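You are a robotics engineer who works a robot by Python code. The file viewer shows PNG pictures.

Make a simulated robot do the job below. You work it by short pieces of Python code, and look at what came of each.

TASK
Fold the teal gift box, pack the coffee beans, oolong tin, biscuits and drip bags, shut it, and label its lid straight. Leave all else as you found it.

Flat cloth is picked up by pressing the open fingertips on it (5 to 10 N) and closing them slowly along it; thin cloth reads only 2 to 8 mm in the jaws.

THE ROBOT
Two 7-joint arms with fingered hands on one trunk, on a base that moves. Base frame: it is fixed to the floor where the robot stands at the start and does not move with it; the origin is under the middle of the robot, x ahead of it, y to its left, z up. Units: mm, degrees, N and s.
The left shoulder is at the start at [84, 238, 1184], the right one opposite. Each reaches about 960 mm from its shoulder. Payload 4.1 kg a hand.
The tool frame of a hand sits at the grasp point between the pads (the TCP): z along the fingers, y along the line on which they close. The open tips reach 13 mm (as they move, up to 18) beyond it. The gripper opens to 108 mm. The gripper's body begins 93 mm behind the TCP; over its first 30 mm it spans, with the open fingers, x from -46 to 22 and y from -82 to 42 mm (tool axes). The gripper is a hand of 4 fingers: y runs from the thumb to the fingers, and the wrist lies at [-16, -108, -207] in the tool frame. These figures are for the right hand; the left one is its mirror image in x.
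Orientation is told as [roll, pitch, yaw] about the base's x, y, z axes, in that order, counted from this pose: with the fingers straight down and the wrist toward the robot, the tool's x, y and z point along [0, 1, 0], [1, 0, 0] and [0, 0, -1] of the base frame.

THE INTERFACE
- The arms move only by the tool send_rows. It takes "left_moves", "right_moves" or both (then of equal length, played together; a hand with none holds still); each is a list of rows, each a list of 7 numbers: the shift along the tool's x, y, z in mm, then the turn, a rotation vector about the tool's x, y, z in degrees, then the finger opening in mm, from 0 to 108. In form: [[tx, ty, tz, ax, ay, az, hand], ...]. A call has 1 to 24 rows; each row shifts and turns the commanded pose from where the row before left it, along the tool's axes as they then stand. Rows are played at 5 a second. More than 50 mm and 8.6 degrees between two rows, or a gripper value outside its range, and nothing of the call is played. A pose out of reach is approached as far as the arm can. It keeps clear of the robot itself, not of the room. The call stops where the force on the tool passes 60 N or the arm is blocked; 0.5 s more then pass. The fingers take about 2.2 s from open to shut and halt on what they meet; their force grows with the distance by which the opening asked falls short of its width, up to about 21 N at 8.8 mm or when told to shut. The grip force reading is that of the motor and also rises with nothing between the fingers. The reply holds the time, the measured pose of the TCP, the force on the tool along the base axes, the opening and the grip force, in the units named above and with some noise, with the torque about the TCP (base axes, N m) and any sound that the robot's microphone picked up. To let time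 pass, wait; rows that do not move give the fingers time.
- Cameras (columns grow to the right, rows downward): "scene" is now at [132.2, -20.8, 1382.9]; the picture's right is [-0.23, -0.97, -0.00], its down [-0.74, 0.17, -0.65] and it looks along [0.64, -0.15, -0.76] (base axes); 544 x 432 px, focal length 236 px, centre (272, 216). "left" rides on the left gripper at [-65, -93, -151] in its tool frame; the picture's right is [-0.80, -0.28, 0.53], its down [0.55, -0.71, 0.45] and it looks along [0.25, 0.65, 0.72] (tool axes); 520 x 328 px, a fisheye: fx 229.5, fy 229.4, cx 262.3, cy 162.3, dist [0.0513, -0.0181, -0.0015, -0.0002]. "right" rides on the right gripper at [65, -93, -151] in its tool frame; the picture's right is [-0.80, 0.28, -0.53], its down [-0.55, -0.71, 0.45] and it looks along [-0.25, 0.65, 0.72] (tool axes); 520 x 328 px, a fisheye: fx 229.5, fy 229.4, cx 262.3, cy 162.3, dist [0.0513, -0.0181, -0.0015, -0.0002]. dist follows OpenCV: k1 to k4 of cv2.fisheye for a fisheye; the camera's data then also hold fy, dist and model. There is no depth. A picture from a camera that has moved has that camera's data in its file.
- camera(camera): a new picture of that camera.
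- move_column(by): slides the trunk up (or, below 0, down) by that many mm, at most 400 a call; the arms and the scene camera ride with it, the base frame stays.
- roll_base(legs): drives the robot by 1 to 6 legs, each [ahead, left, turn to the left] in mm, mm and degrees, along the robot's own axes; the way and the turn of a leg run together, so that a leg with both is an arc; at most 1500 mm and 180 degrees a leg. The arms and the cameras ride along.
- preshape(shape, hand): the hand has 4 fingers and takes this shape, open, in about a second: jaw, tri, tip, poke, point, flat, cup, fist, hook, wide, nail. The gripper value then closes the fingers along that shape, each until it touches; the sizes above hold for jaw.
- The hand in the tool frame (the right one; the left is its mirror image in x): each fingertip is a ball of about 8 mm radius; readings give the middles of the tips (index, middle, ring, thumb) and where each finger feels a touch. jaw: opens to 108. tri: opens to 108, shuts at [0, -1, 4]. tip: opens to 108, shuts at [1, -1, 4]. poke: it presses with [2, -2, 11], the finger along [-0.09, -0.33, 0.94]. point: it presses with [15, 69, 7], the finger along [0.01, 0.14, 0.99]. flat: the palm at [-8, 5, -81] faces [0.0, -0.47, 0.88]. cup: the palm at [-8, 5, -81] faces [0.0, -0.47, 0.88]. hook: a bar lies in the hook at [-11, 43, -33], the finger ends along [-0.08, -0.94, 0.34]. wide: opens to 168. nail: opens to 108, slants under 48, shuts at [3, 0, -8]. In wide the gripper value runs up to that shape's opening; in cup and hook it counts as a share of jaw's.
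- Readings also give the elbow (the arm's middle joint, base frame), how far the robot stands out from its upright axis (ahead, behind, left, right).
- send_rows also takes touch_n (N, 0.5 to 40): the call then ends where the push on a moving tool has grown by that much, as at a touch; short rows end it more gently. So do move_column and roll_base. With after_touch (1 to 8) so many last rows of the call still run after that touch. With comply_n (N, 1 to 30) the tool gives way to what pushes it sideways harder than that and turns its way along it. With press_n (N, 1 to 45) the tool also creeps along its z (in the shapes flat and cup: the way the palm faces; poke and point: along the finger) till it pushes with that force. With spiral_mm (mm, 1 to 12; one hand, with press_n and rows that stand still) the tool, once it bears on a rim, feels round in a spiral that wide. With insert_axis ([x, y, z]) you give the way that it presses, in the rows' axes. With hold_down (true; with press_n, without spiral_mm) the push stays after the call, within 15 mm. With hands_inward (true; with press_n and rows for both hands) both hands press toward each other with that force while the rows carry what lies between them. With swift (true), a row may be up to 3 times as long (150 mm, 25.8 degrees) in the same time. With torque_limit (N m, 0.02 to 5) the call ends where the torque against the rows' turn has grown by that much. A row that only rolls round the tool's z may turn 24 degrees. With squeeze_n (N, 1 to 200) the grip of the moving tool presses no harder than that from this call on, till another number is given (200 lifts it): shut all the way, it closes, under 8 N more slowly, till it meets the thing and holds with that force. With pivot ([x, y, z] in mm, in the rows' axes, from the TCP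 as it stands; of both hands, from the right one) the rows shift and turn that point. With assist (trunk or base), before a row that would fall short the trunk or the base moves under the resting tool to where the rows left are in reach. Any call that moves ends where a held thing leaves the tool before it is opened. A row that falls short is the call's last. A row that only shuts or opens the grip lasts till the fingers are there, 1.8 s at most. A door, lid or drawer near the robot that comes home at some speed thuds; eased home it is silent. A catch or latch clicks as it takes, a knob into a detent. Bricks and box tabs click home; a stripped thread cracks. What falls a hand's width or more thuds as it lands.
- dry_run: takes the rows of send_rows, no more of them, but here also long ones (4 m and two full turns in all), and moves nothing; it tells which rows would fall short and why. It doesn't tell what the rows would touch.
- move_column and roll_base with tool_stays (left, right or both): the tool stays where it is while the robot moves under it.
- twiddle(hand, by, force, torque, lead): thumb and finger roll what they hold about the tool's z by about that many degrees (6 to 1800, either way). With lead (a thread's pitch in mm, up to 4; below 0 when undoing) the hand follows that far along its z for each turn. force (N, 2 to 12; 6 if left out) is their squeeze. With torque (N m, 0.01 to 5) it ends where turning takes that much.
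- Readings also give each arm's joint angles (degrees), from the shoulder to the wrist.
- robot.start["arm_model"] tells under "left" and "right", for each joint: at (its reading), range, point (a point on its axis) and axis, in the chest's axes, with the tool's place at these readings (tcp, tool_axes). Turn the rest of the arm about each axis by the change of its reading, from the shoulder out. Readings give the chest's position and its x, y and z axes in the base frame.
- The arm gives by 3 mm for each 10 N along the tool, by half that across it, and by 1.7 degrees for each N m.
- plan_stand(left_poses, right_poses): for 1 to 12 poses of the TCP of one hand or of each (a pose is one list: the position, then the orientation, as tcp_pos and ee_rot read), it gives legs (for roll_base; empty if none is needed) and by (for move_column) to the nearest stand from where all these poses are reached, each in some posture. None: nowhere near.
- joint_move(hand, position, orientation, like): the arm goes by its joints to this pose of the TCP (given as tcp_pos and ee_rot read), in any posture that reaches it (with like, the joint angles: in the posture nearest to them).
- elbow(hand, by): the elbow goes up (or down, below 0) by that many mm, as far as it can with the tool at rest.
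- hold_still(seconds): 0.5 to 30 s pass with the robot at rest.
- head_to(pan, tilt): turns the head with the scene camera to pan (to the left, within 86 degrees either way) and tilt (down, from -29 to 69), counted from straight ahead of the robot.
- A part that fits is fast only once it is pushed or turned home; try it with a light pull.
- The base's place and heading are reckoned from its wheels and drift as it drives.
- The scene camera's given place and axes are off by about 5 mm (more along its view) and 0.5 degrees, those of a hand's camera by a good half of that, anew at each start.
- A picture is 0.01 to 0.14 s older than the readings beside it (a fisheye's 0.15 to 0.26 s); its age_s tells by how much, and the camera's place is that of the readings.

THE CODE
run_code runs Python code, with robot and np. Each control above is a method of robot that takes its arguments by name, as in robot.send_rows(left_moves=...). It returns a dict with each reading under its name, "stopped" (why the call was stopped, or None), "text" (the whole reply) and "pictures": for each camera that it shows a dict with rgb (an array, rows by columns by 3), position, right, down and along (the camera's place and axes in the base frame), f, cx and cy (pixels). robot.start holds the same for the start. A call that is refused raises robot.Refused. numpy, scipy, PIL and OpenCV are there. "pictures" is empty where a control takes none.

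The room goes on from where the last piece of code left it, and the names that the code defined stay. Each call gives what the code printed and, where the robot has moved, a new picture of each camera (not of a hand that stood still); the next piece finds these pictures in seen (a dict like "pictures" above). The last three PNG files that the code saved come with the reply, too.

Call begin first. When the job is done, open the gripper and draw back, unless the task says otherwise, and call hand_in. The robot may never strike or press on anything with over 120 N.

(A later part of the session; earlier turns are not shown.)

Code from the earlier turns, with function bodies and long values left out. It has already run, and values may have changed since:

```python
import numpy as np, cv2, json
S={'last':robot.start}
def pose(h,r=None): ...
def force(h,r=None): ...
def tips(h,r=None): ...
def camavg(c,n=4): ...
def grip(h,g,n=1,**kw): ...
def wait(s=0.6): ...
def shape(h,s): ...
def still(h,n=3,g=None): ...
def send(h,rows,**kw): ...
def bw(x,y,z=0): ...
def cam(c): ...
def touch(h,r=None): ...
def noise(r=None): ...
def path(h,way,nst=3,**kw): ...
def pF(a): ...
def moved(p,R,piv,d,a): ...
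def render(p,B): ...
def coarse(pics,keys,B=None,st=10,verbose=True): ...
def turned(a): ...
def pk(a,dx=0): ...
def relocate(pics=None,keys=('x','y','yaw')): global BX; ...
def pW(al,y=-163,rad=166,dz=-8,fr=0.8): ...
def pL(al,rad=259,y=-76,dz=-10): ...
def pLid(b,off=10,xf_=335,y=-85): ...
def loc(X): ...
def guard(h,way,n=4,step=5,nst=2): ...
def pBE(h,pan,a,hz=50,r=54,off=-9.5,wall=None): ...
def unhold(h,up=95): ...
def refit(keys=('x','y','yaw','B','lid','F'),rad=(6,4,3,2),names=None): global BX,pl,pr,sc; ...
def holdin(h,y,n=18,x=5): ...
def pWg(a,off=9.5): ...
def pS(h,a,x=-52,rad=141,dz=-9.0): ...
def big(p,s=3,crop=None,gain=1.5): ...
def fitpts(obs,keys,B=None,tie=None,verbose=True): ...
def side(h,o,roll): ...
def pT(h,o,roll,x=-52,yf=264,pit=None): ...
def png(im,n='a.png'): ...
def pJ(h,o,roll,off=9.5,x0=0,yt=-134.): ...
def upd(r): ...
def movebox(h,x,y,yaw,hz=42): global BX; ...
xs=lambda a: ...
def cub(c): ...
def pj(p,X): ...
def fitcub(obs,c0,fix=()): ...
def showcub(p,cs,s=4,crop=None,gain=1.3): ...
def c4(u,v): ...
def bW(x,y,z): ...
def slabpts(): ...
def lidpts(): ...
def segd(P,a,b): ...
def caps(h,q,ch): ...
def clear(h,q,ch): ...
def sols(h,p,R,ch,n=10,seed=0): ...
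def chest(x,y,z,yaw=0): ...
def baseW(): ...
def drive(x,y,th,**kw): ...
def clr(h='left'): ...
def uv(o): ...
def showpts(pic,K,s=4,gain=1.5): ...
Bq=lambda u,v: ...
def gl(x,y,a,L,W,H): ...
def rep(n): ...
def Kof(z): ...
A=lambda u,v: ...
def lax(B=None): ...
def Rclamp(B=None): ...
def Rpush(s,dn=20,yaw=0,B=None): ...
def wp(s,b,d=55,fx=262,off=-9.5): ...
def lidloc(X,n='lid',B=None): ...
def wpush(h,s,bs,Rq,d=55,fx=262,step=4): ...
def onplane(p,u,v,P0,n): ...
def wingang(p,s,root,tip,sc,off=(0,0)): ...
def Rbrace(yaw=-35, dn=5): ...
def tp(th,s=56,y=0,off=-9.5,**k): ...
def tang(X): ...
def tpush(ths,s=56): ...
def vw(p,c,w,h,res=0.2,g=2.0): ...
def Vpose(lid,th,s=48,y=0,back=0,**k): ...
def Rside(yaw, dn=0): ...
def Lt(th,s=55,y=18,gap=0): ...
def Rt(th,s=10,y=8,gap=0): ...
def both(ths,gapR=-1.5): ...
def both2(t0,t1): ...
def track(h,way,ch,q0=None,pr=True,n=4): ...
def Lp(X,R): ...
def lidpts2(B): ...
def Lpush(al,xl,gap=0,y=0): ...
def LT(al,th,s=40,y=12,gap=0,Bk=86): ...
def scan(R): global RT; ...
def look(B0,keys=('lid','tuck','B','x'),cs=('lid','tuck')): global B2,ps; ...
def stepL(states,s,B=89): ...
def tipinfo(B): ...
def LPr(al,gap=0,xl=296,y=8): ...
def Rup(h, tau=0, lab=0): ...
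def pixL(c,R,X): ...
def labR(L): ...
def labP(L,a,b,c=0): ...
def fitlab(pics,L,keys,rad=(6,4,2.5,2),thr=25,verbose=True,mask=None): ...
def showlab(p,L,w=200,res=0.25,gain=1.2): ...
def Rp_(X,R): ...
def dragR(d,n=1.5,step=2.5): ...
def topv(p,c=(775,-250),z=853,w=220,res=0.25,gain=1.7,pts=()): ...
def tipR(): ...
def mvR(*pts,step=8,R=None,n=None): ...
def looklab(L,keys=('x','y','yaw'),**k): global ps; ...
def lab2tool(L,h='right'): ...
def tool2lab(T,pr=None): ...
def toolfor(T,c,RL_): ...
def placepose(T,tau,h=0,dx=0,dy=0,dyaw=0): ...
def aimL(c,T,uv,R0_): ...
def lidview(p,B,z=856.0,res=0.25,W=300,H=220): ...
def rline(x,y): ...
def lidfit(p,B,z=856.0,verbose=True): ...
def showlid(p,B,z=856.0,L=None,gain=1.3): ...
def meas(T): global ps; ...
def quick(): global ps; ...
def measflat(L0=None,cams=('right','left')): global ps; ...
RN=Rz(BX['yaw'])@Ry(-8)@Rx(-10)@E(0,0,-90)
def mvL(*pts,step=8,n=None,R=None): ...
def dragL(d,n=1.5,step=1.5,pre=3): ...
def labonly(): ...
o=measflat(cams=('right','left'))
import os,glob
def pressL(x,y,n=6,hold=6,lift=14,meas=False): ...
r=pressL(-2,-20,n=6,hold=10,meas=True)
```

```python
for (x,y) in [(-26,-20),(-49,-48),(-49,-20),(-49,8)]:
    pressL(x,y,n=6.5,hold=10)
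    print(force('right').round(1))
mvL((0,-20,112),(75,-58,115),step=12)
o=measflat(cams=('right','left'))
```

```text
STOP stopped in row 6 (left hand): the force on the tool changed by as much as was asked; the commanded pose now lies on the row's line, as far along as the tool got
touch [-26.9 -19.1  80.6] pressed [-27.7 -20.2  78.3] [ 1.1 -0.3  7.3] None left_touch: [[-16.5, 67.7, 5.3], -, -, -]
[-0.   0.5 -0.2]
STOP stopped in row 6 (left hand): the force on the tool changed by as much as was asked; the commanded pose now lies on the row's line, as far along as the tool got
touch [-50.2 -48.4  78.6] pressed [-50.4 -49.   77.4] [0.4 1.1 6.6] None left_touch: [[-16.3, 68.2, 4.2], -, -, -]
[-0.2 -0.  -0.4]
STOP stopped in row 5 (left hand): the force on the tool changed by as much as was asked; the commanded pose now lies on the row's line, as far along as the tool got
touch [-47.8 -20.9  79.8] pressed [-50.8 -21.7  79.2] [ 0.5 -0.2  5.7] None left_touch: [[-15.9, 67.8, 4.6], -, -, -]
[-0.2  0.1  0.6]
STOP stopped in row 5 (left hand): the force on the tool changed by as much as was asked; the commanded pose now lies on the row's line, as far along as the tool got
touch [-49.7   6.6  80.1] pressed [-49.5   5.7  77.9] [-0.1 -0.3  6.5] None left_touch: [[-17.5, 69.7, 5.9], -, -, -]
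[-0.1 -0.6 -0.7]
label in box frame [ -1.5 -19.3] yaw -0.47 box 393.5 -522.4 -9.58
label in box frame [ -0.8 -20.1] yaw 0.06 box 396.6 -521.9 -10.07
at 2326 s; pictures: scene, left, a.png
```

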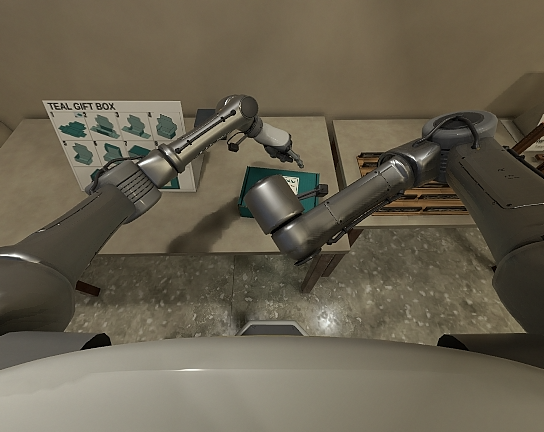

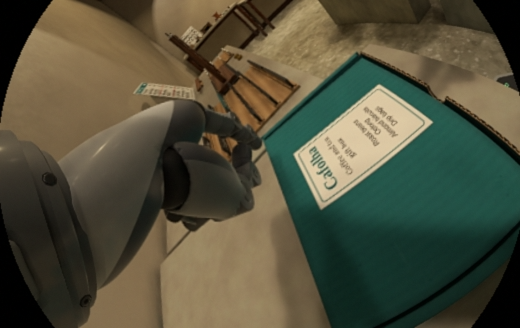

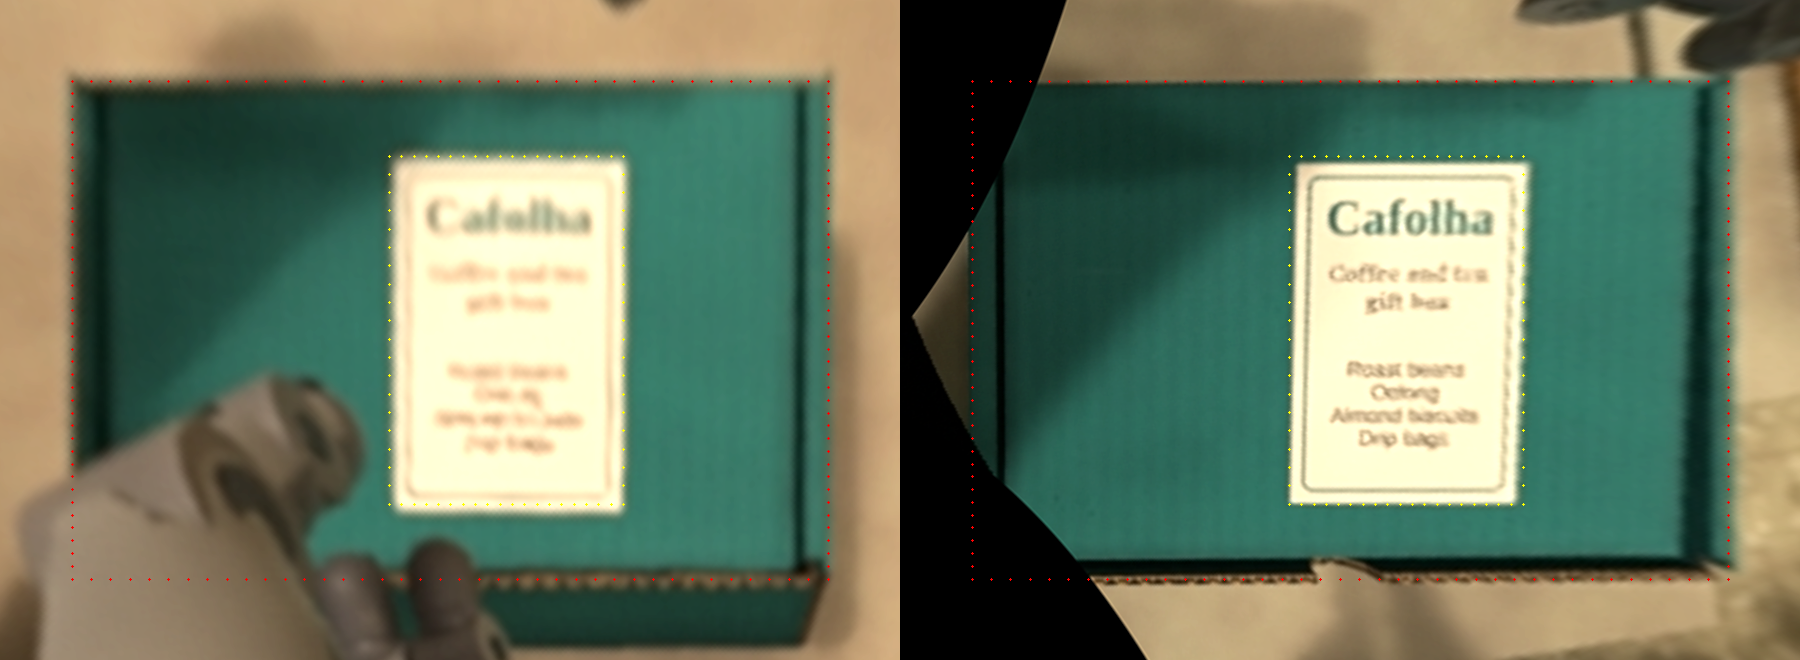

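```python
Lr,Br=o[0]
mvL((-2,-20,100),step=12); mvL((-2,-20,87),step=6)
r=mvL((-2,-20,75),step=2,n=1.0)
labonly()
r=dragL([5,0,0],n=1.0,step=1)
labonly()
q=loc(tips('left')[0])
mvL((q[0],q[1],q[2]+25),step=5)
mvL((75,-58,115),step=12)
o2=measflat(cams=('right','left'))
```

```text
STOP stopped in row 5 (left hand): the force on the tool changed by as much as was asked; the commanded pose now lies on the row's line, as far along as the tool got
label [ -1.4  -19.46] -0.49
None [  3.5 -21.   80. ] [-0.9  1.   1.5] left_touch: [[-14.6, 66.9, 5.6], -, -, -]
label [ -1.38 -19.39] -0.46
label in box frame [ -1.6 -19.4] yaw -0.48 box 393.5 -522.1 -9.6
label in box frame [ -2.6 -20.1] yaw 0.15 box 396.6 -522.1 -10.06
at 2336 s; pictures: scene, left, a.png
```

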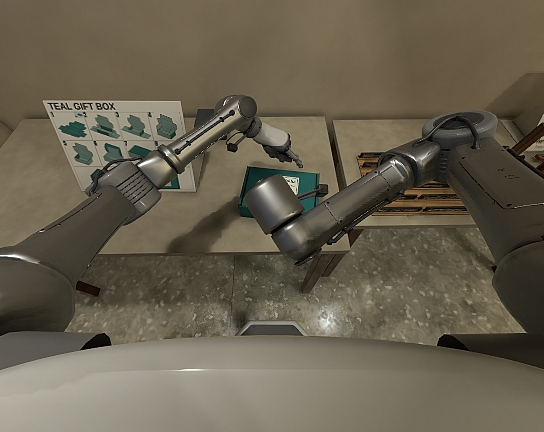

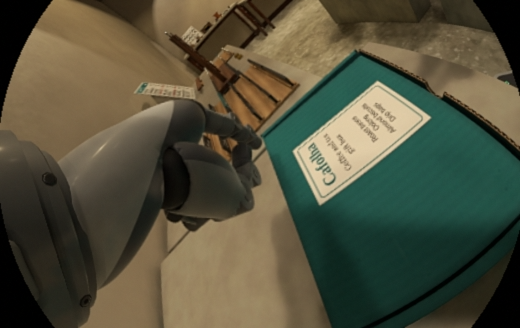

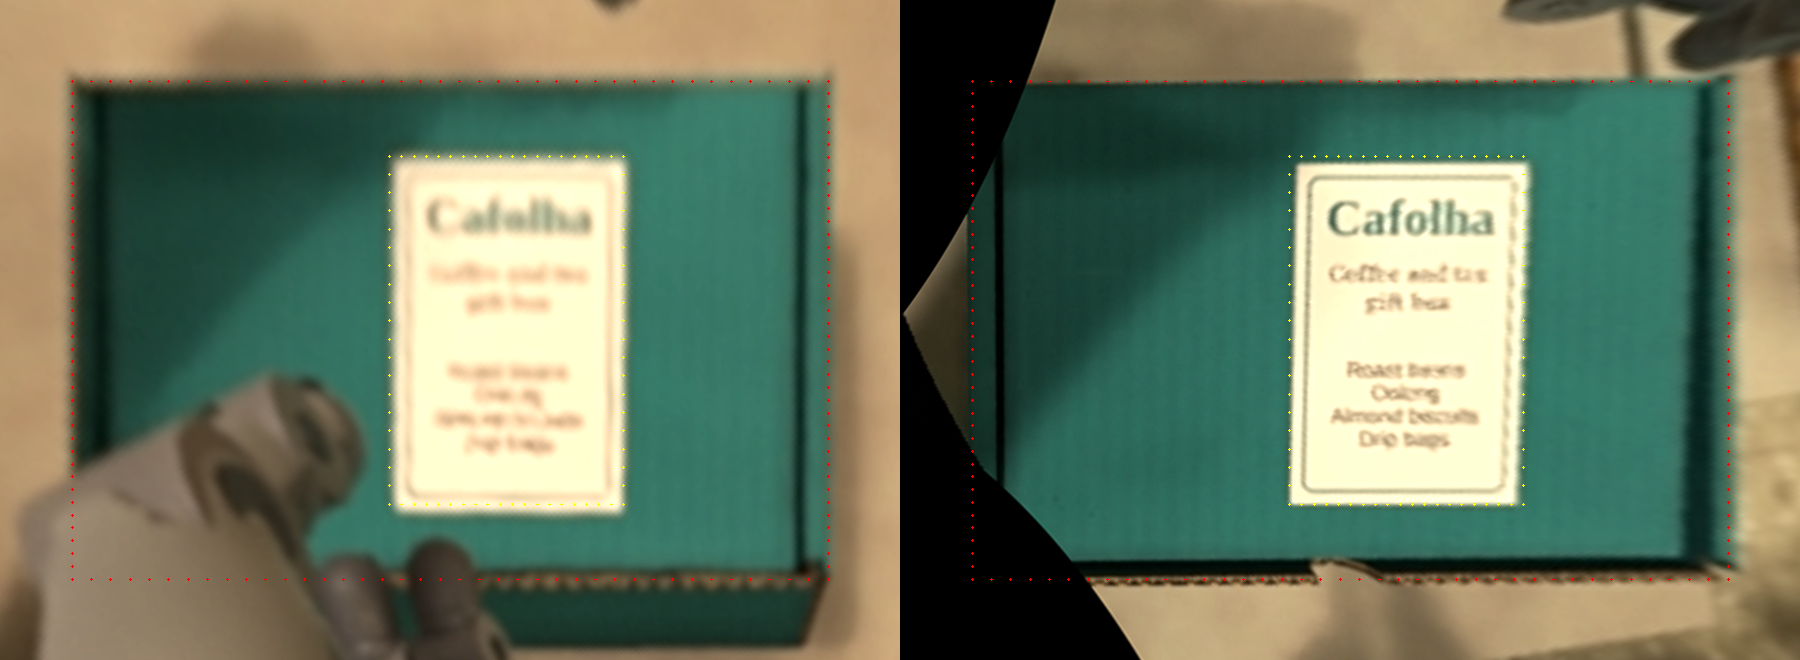

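```python
mvL((-70,-20,104),step=12); mvL((-70,-20,86),step=6)
r=mvL((-70,-20,73),step=2,n=1.0)
print(loc(tips('left')[0]))
labonly()
for k in range(4):
    r=dragL([3,0,0],n=1.2,step=1)
    d,y=labonly()
    if d[0]>0: break
q=loc(tips('left')[0])
mvL((q[0],q[1],q[2]+25),step=5)
mvL((75,-58,115),step=12)
o2=measflat(cams=('right','left'))
```

```text
STOP stopped in row 6 (left hand): the force on the tool changed by as much as was asked; the commanded pose now lies on the row's line, as far along as the tool got
[-70.3 -20.5  79.1]
label [ -1.33 -19.46] -0.71
None [-67.2 -21.   78.2] [-0.3 -0.1  1.1] left_touch: [[-16.5, 66.6, 6.1], -, -, -]
label [ -1.5  -19.44] -0.68
None [-64.1 -20.4  77.9] [-0.   1.8  2.8] left_touch: [[-14.7, 66.2, 6.9], -, -, -]
label [  0.14 -19.04] -0.68
label in box frame [ -1.6 -19.3] yaw -0.5 box 395.0 -522.3 -9.59
label in box frame [ -2.8 -20. ] yaw 0.12 box 397.7 -522.1 -10.01
at 2350 s; pictures: scene, a.png
```

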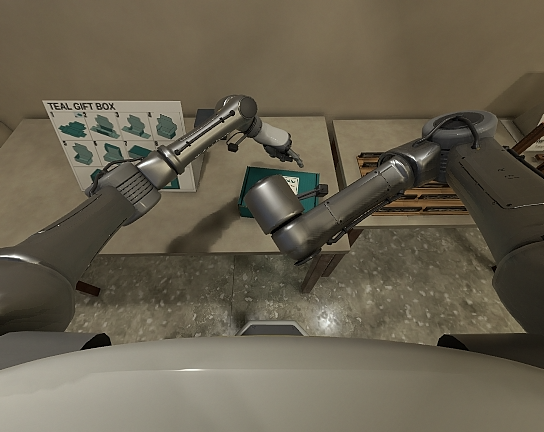

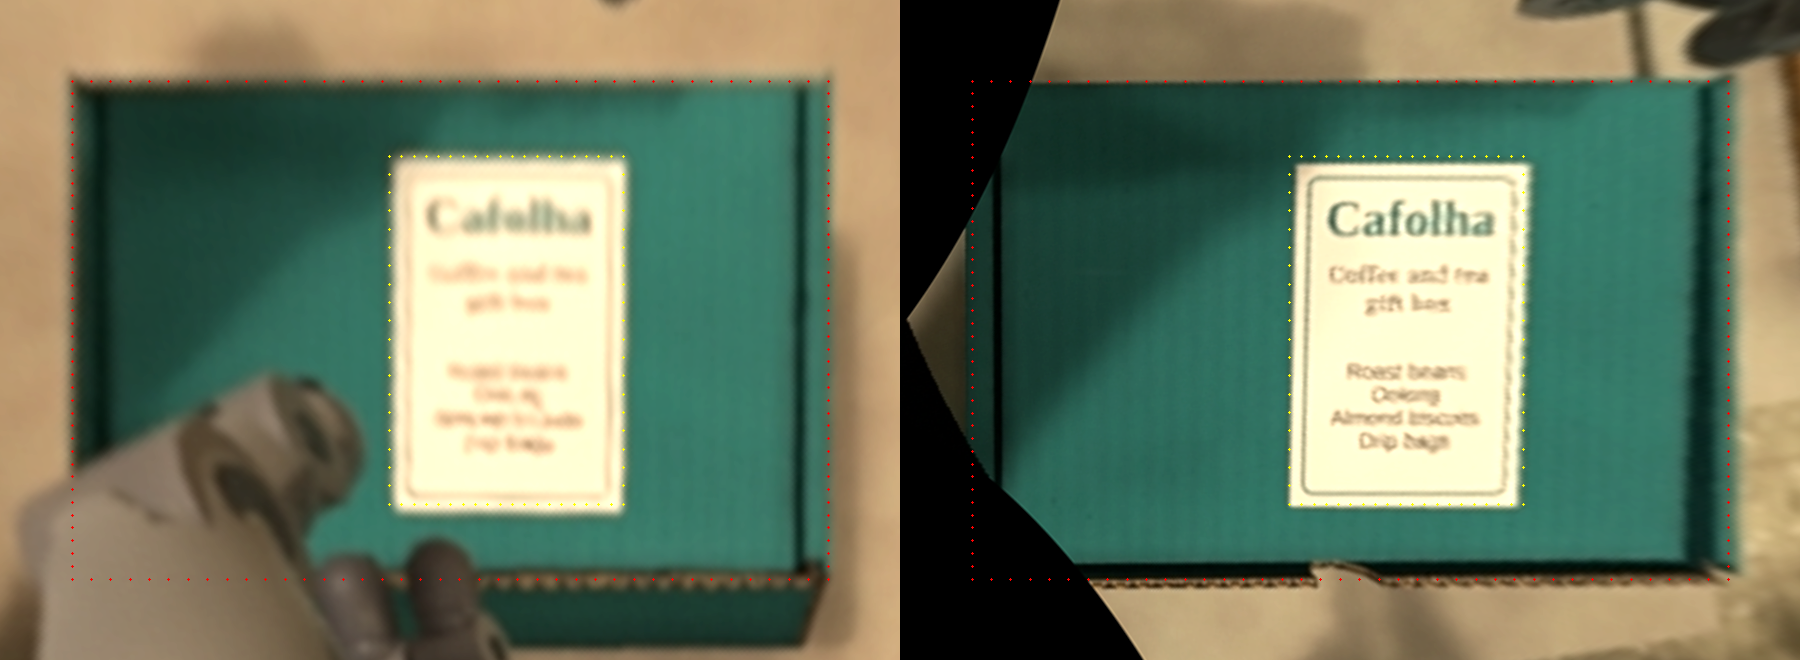

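```python
mvL((30,-20,112),step=12)
for (x,y,n) in [(23,-20,9),(23,-44,8),(23,4,8),(-25,4,8),(-25,-44,8),(-1,-20,10)]:
    pressL(x,y,n=n,hold=12)
mvL((0,-20,112),(75,-58,115),step=12)
o2=measflat(cams=('right','left'))
```

```text
STOP stopped in row 4 (left hand): the force on the tool changed by as much as was asked; the commanded pose now lies on the row's line, as far along as the tool got
touch [ 21.8 -19.7  82.5] pressed [ 21.7 -20.9  79.6] [0.1 1.9 8. ] None left_touch: [[-16.1, 68.1, 5.3], -, -, -]
STOP stopped in row 6 (left hand): the force on the tool changed by as much as was asked; the commanded pose now lies on the row's line, as far along as the tool got
touch [ 23.  -43.9  81.7] pressed [ 24.3 -44.   80.6] [0.3 1.4 8.4] None left_touch: [[-16.3, 67.3, 5.4], -, -, -]
STOP stopped in row 5 (left hand): the force on the tool changed by as much as was asked; the commanded pose now lies on the row's line, as far along as the tool got
touch [23.5  2.9 82.2] pressed [23.7  3.6 80.4] [0.4 1.2 9. ] None left_touch: [[-16.4, 68.8, 4.6], -, -, -]
STOP stopped in row 4 (left hand): the force on the tool changed by as much as was asked; the commanded pose now lies on the row's line, as far along as the tool got
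touch [-24.9   2.6  79.7] pressed [-24.3   3.2  77.8] [0.9 1.9 9.8] None left_touch: [[-15.9, 67.7, 5.5], -, -, -]
STOP stopped in row 6 (left hand): the force on the tool changed by as much as was asked; the commanded pose now lies on the row's line, as far along as the tool got
touch [-27.4 -44.2  79.8] pressed [-25.6 -44.6  78. ] [1.  1.4 9. ] None left_touch: [[-16.0, 67.9, 5.5], -, -, -]
STOP stopped in row 5 (left hand): the force on the tool changed by as much as was asked; the commanded pose now lies on the row's line, as far along as the tool got
touch [ -0.3 -21.1  81.1] pressed [ -0.8 -22.1  80.6] [-0.7  1.4 10.8] None left_touch: [[-16.9, 70.1, 4.7], -, -, -]
label in box frame [ -1.8 -19.4] yaw -0.54 box 395.1 -521.9 -9.58
label in box frame [ -2.7 -20.2] yaw 0.13 box 397.1 -520.5 -10.21
at 2405 s; pictures: scene, left, a.png
```

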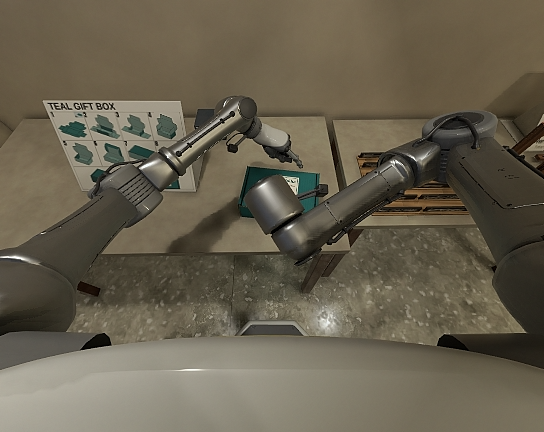

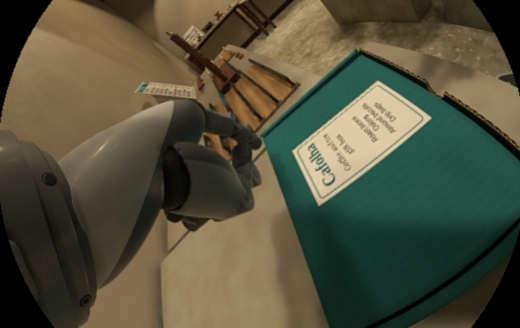

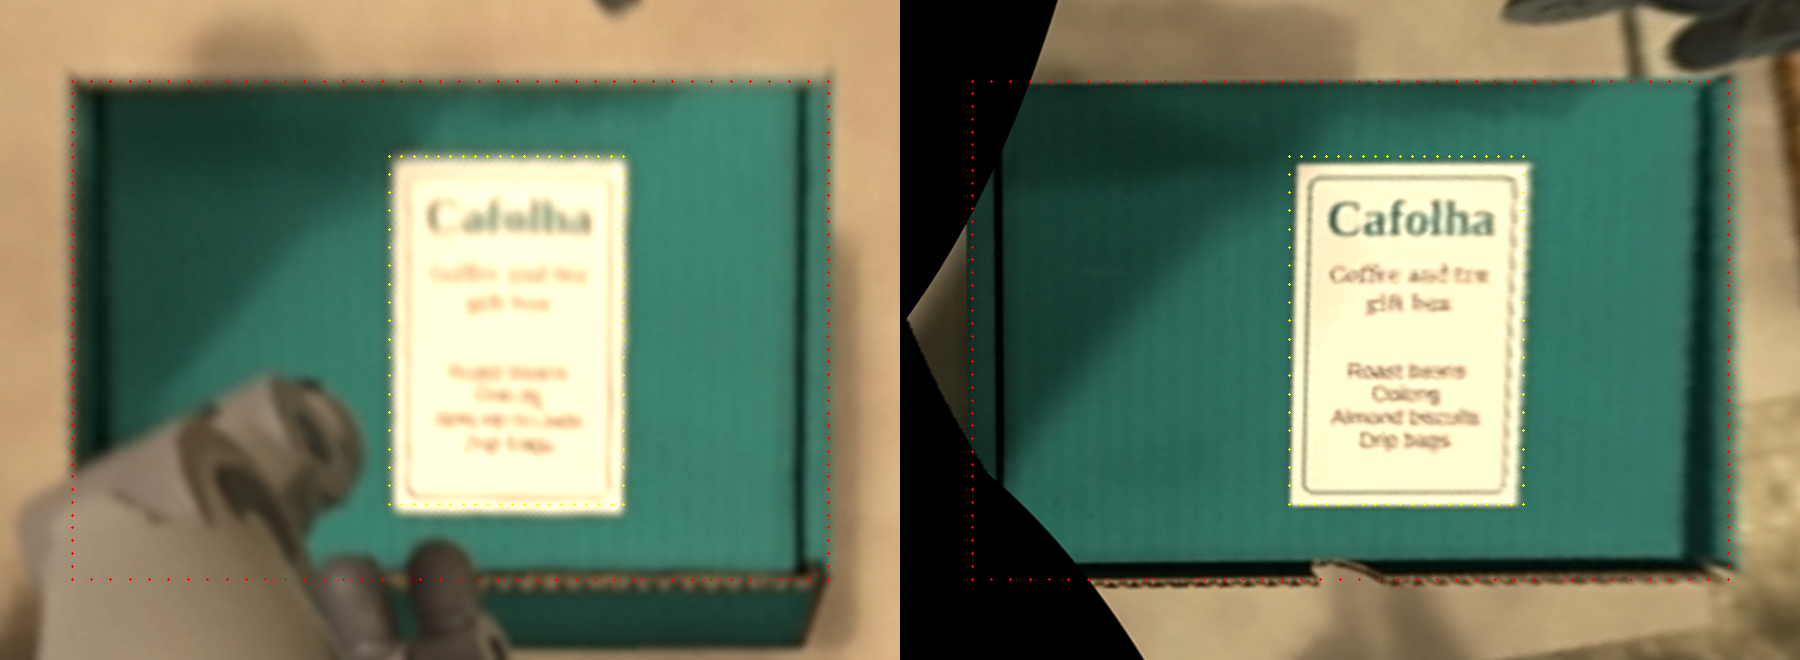

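```python
r=robot.move_column(by=110); print(r['stopped'])
wait(0.5)
for h in ('left','right'):
    print(h,pose(h)[0].round(),np.round(tips(h)),force(h).round(1))
print(baseW())
```

```text
None
left [ 486. -529.  995.] [[ 458. -591. 1005.]
 [ 491. -511. 1055.]
 [ 508. -510. 1063.]
 [ 466. -555. 1028.]] [ 0.2 -0.1 -0.3]
right [ 268. -520. 1087.] [[ 265. -531. 1073.]
 [ 266. -511. 1071.]
 [ 220. -490. 1120.]
 [ 277. -520. 1099.]] [ 1.  -0.2  0.1]
(np.float64(-200.5327752399523), np.float64(-472.6189190583823), -2.4696548884440084)
at 2407 s; pictures: scene, right, left
```

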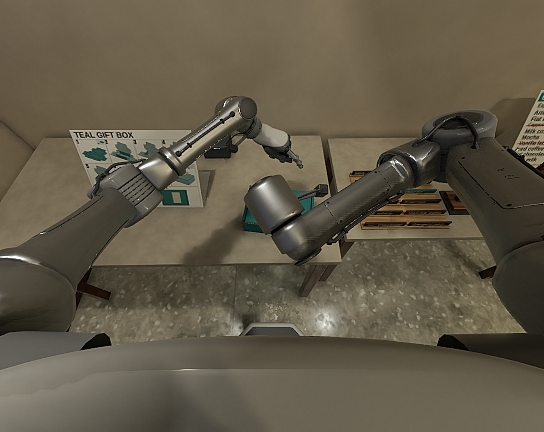

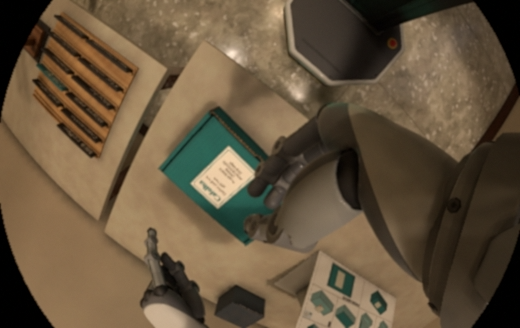

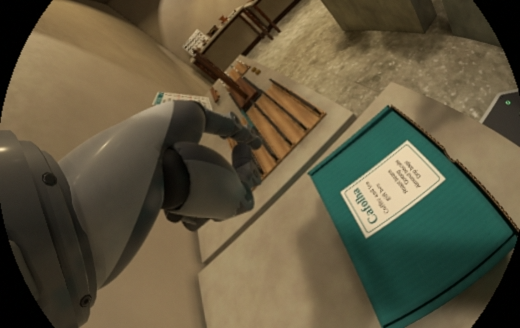

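```python
upd(r) if False else None
shape('left','jaw'); grip('right',108,n=2,squeeze_n=200); shape('right','jaw'); wait(0.6)
p=cam('left')
print([k for k in p.keys()])
import cv2
def rayfloor(p,u,v,z=0):
    K=np.array([[p['f'],0,p['cx']],[0,p.get('fy',p['f']),p['cy']],[0,0,1.]])
    xy=cv2.fisheye.undistortPoints(np.array([[[u,v]]],float),K,np.array(p['dist'],float))[0,0]
    d=xy[0]*np.array(p['right'])+xy[1]*np.array(p['down'])+np.array(p['along']); o=np.array(p['position'],float)
    return o+d*(z-o[2])/d[2]
print(np.round(p['position']))
for uv in [(350,30),(435,30),(455,22),(505,42),(500,100)]:
    print(uv,rayfloor(p,*uv).round())
png(cv2.resize(p['rgb'],None,fx=2.5,fy=2.5,interpolation=cv2.INTER_CUBIC),'a.png')
print(S['last']['text'])
```

```text
['position', 'right', 'down', 'along', 'f', 'cx', 'cy', 'fy', 'dist', 'model', 'age_s', 'rgb']
[ 425. -401. 1115.]
(350, 30) [ -798. -2490.     0.]
(435, 30) [ -944. -1522.     0.]
(455, 22) [-1096. -1404.     0.]
(505, 42) [-1006.  -940.     0.]
(500, 100) [-500. -794.    0.]
time: 2412.1
left_tcp_pos: [633.6, -349.1, 995.6]
left_ee_rot: [8.1, -9.9, -82.4]
left_contact_force: [-0.5, 0.0, 0.3]
left_mean force: [0.12, 0.23, 0.14]
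left_ft_torque: [0.01, -0.02, 0.0]
left_gripper_width: 104.5
left_grip_force: 0.1
left_shape: jaw
left_fingertips: [[-8.9, 61.1, 4.7], [9.6, 61.6, 3.8], [28.6, 62.1, 0.0], [7.8, -60.8, 2.2]]
left_joint angles: [51.4, 19.6, -43.6, 71.0, 84.0, -63.5, -62.5]
left_elbow: [266.2, -113.8, 1207.2]
right_tcp_pos: [424.7, -410.8, 1087.1]
right_ee_rot: [10.3, 61.3, -153.0]
right_contact_force: [-0.3, 0.8, -0.9]
right_mean force: [-0.09, 0.23, -0.25]
right_ft_torque: [0.01, -0.03, 0.04]
right_gripper_width: 105.7
right_grip_force: 0.0
right_shape: jaw
right_fingertips: [[8.9, 61.7, 3.5], [-8.9, 61.4, 5.0], [-27.4, 61.6, 0.8], [-7.3, -60.4, 2.2]]
right_joint angles: [68.0, 28.8, -93.7, 137.0, 40.7, -103.0, -60.6]
right_elbow: [480.0, -701.4, 1300.1]
trunk travel left (down, up): [-918.0, 22.0]
robot x, y, heading: [-35.0, -515.2, 16.2]
stands out: [748.0, 289.0, 381.0, 403.0]
chest position: [-30.0, -513.7, 1409.9]
chest axes: [[0.96, 0.28, -0.0045], [-0.28, 0.96, 0.0], [0.0043, 0.0013, 1.0]]
head pan, tilt: [0.1, 60.0]
at 2412 s; pictures: scene, right, left, a.png
```

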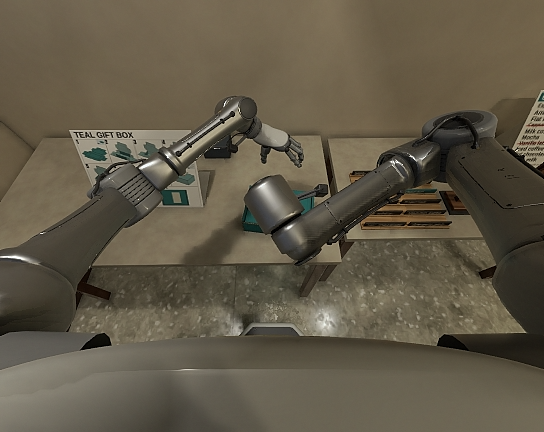

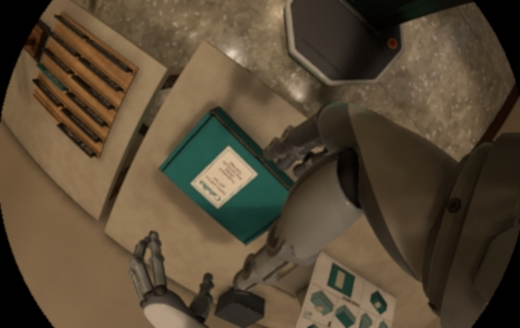

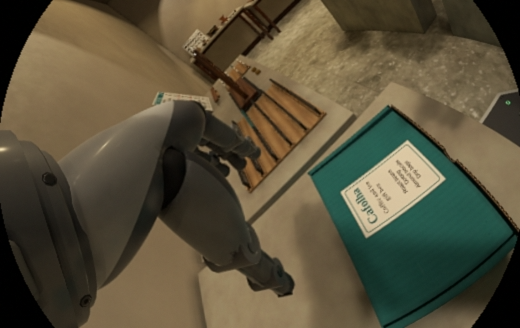

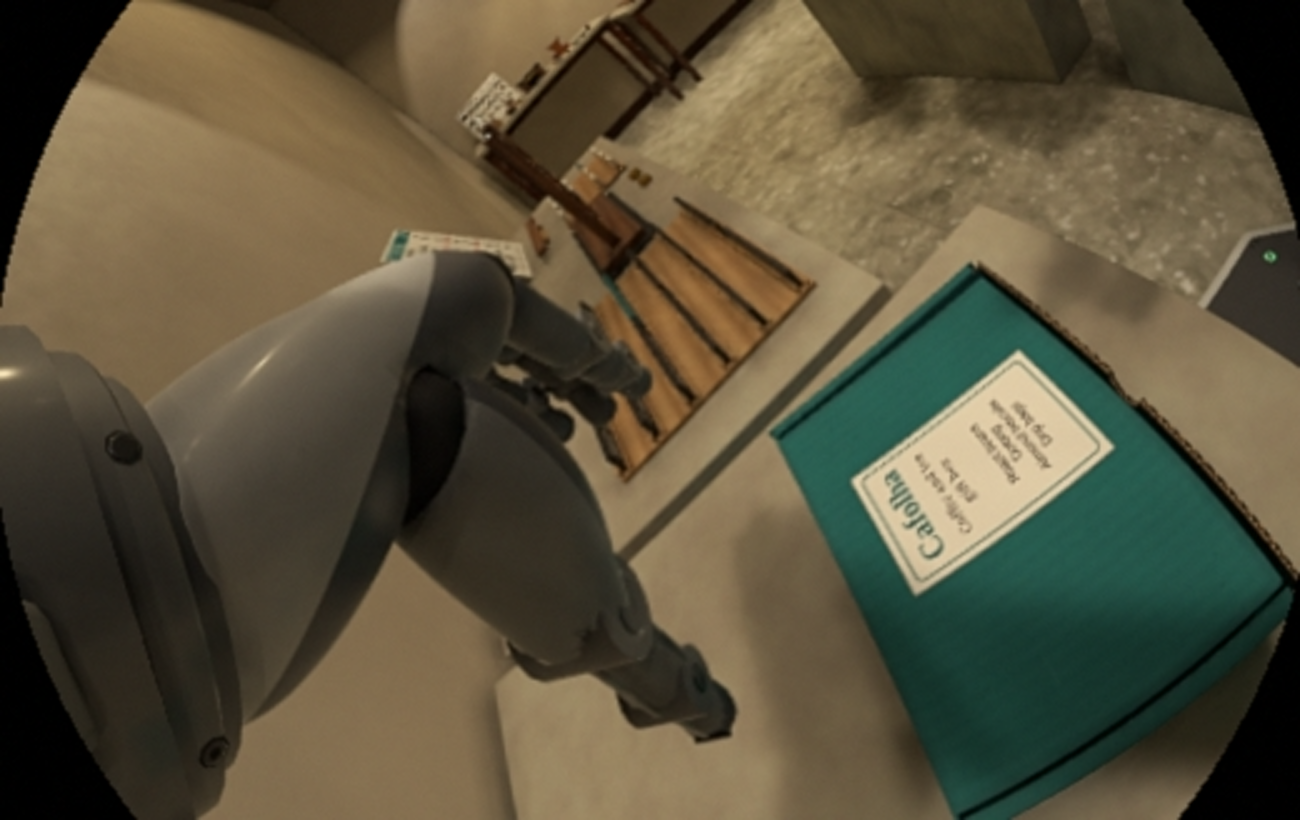

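```python
x0,y0,t0=baseW()
r=upd(robot.roll_base(legs=[[-200.,0.,0.]])); print(r['stopped'],np.round(baseW(),1))
wait(0.5)
p,R=pose('left')
r=path('left',[(p+np.array([0,0,60.]),R,108),(p+np.array([-30,200,90.]),R,108)],step=25,nst=1)
print(r['stopped']); clr('left')
upd(robot.head_to(pan=8,tilt=42)); wait(0.5)
ps=cam('scene'); png(cv2.resize(ps['rgb'],None,fx=2.6,fy=2.6,interpolation=cv2.INTER_CUBIC),'a.png')
for h in ('left','right'):
    print(h,pose(h)[0].round(),force(h).round(1))
```

```text
None [-399.5 -463.9   -2.8]
None
   clear card/lid/wall [326. 314. 559.] q [42.9, 43.9, -31.5, 93.0, 96.5, -75.0, -61.9] elbow [ -32.  -21. 1235.]
left [ 258. -325. 1088.] [-0.6  0.2  0. ]
right [  70. -513. 1087.] [-0.9 -0.2 -0.1]
at 2419 s; pictures: scene, right, left, a.png
```

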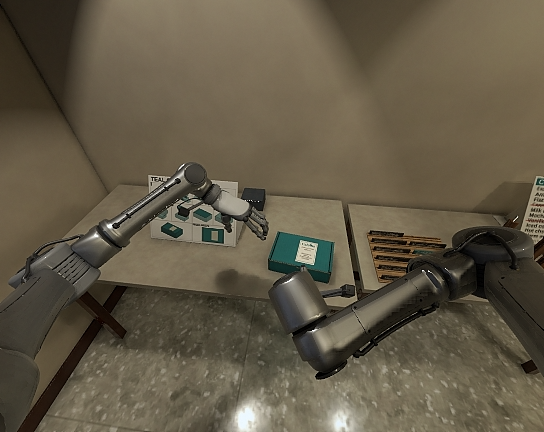

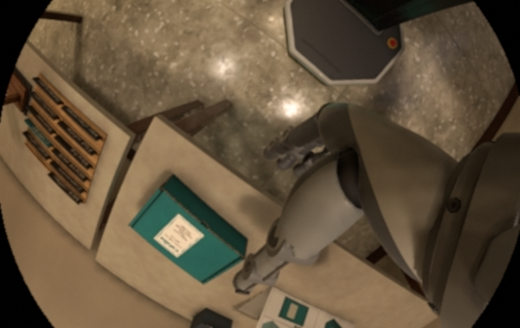

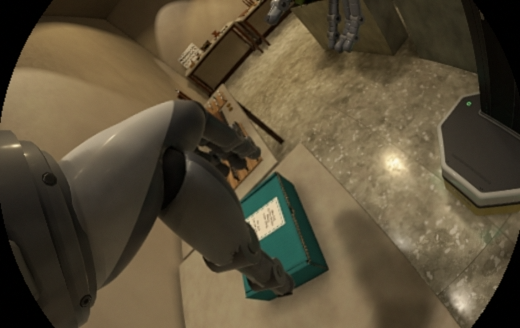

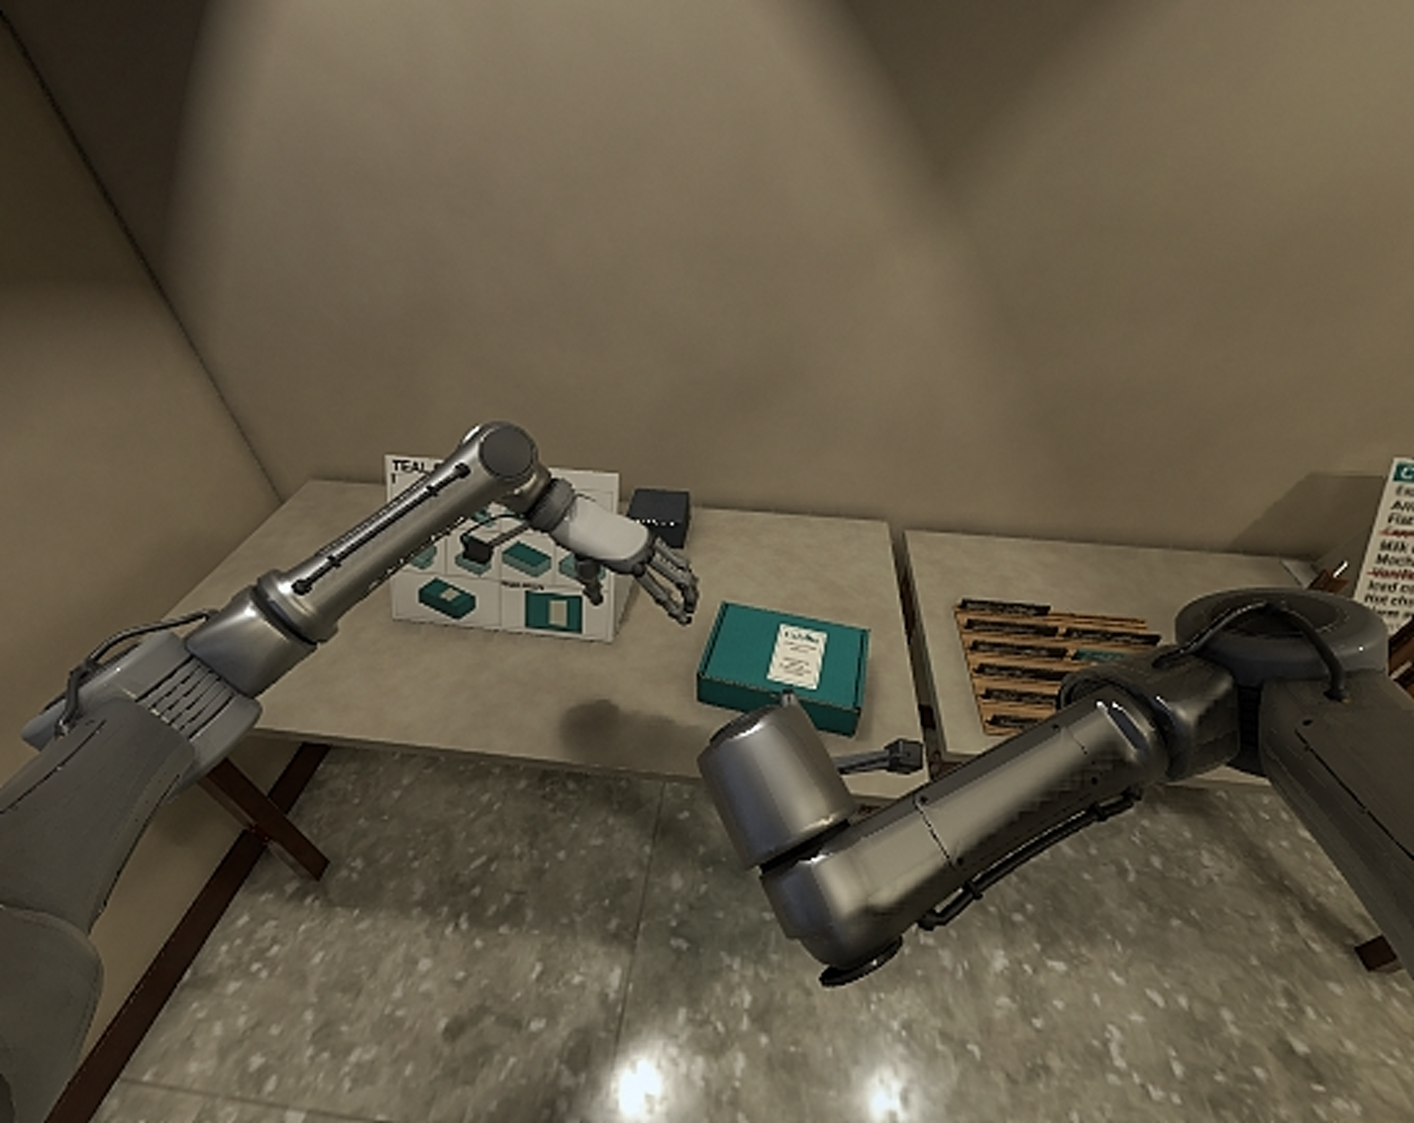

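```python
r=upd(robot.hold_still(seconds=8)); noise(r)
s0=robot.start['pictures']['scene']['rgb']
png(cv2.resize(s0,None,fx=2.6,fy=2.6,interpolation=cv2.INTER_CUBIC),'b.png')
ps=camavg('scene',4); pr=camavg('right',4)
A=cv2.resize(np.asarray(ps['rgb'])[170:300,130:370].astype(np.uint8),None,fx=5,fy=5,interpolation=cv2.INTER_CUBIC)
B_=cv2.resize(np.asarray(pr['rgb'])[165:295,110:270].astype(np.uint8)[::-1,::-1],None,fx=5,fy=5,interpolation=cv2.INTER_CUBIC)
png(np.hstack([A,B_]),'a.png')
```

```text
at 2427 s; pictures: scene, b.png, a.png
```

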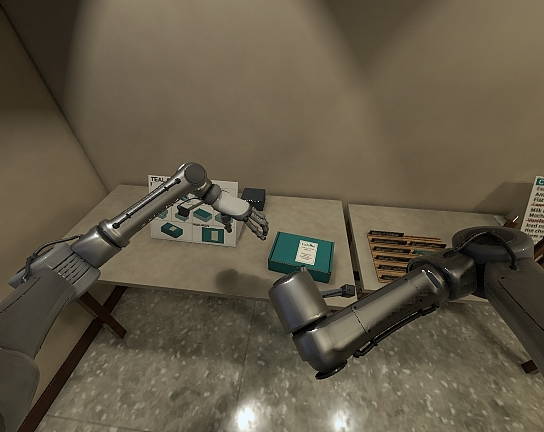

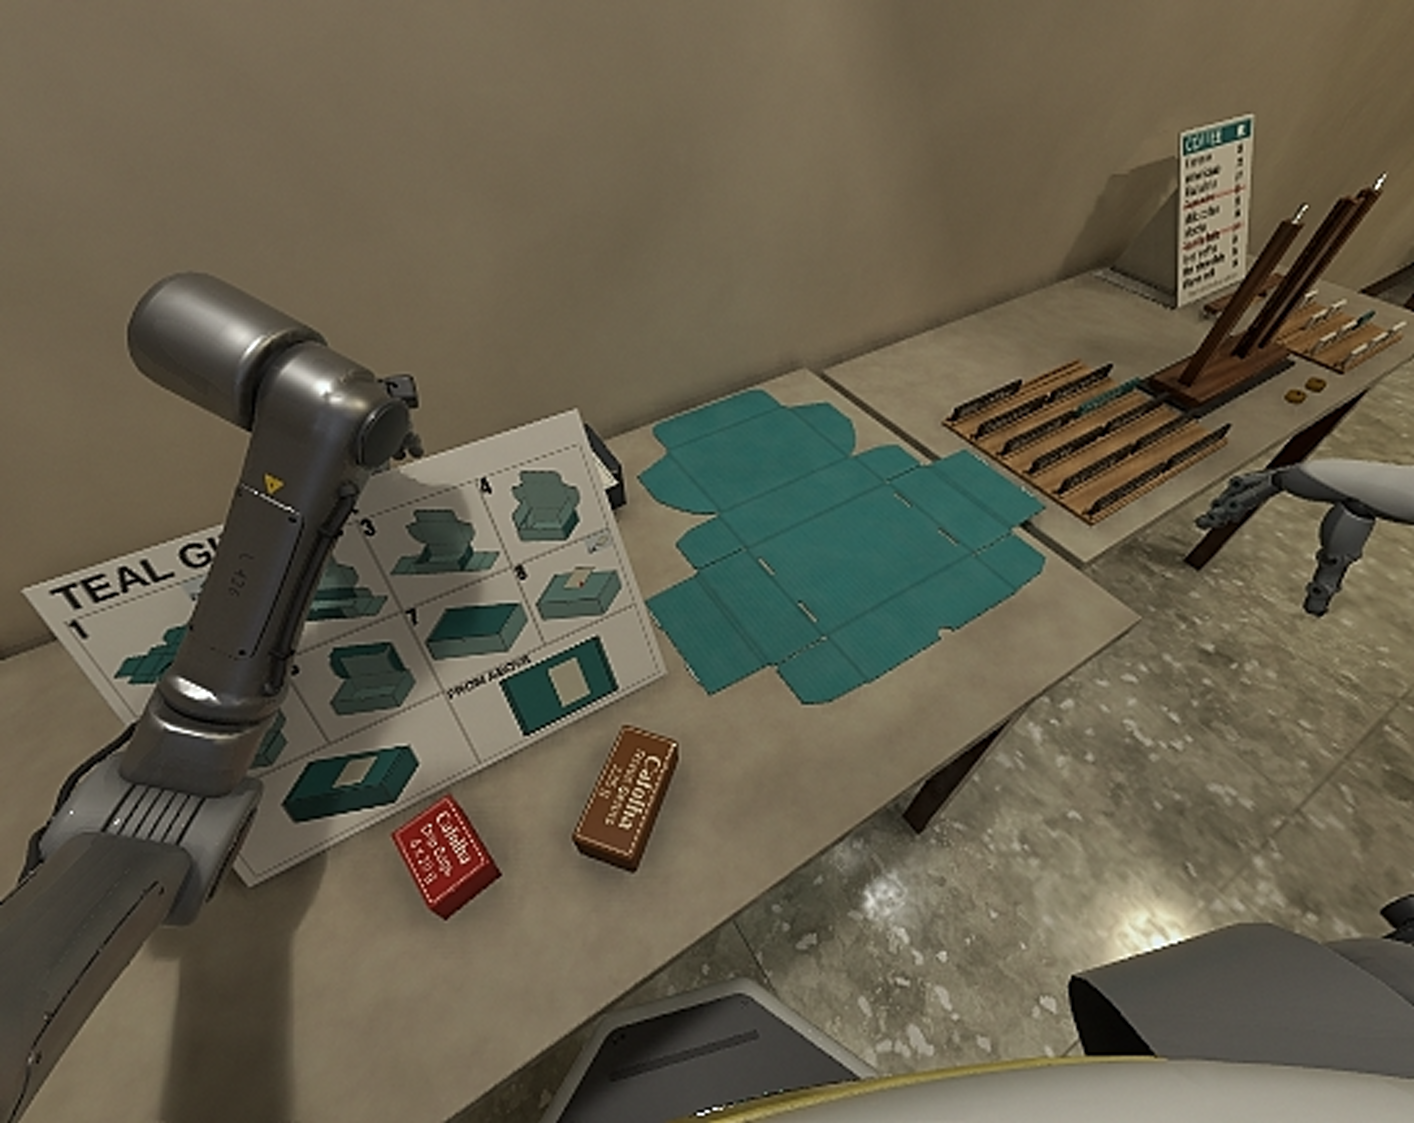

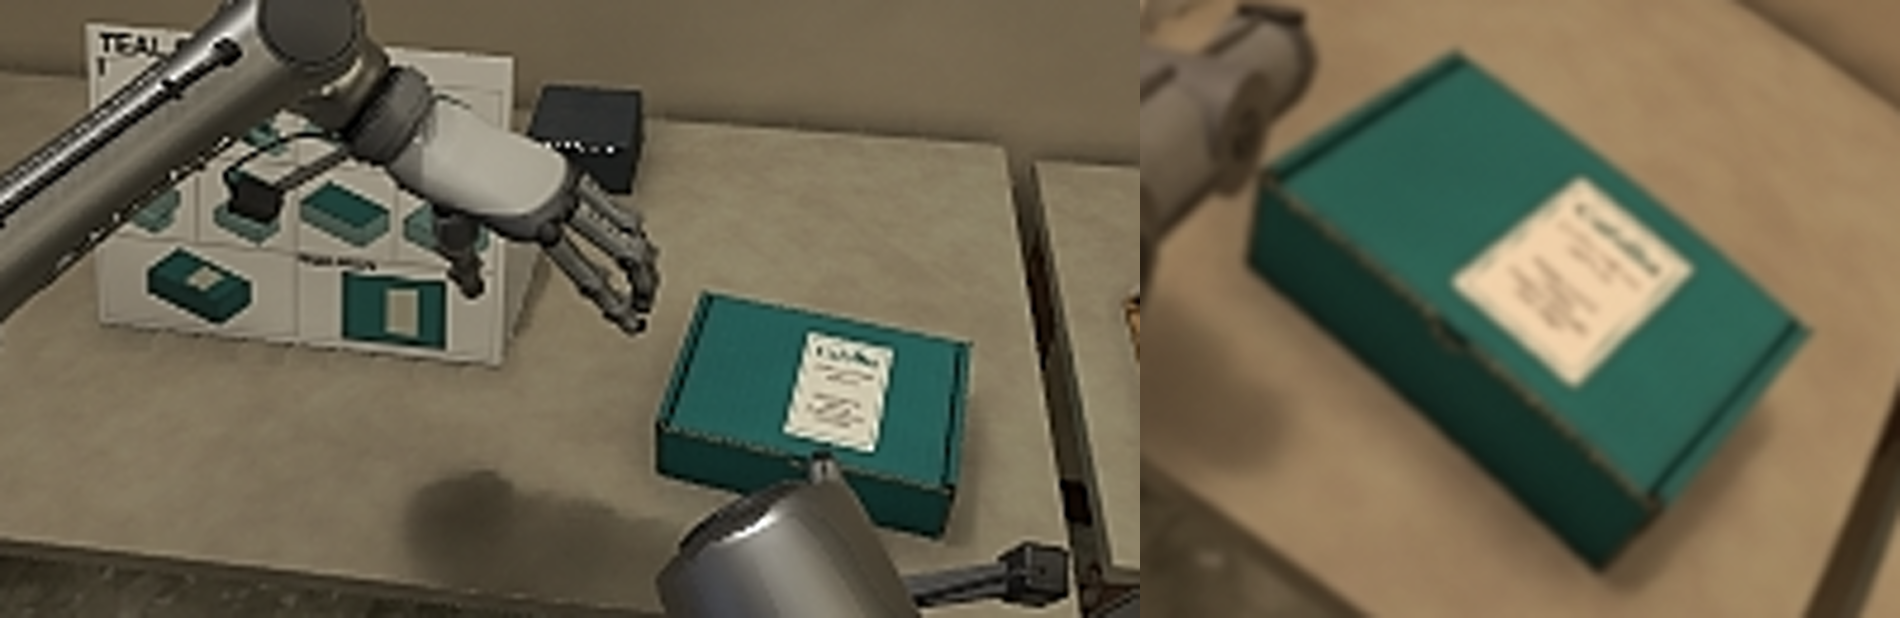

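Request:
hand_in()

```text
Handed in.
```

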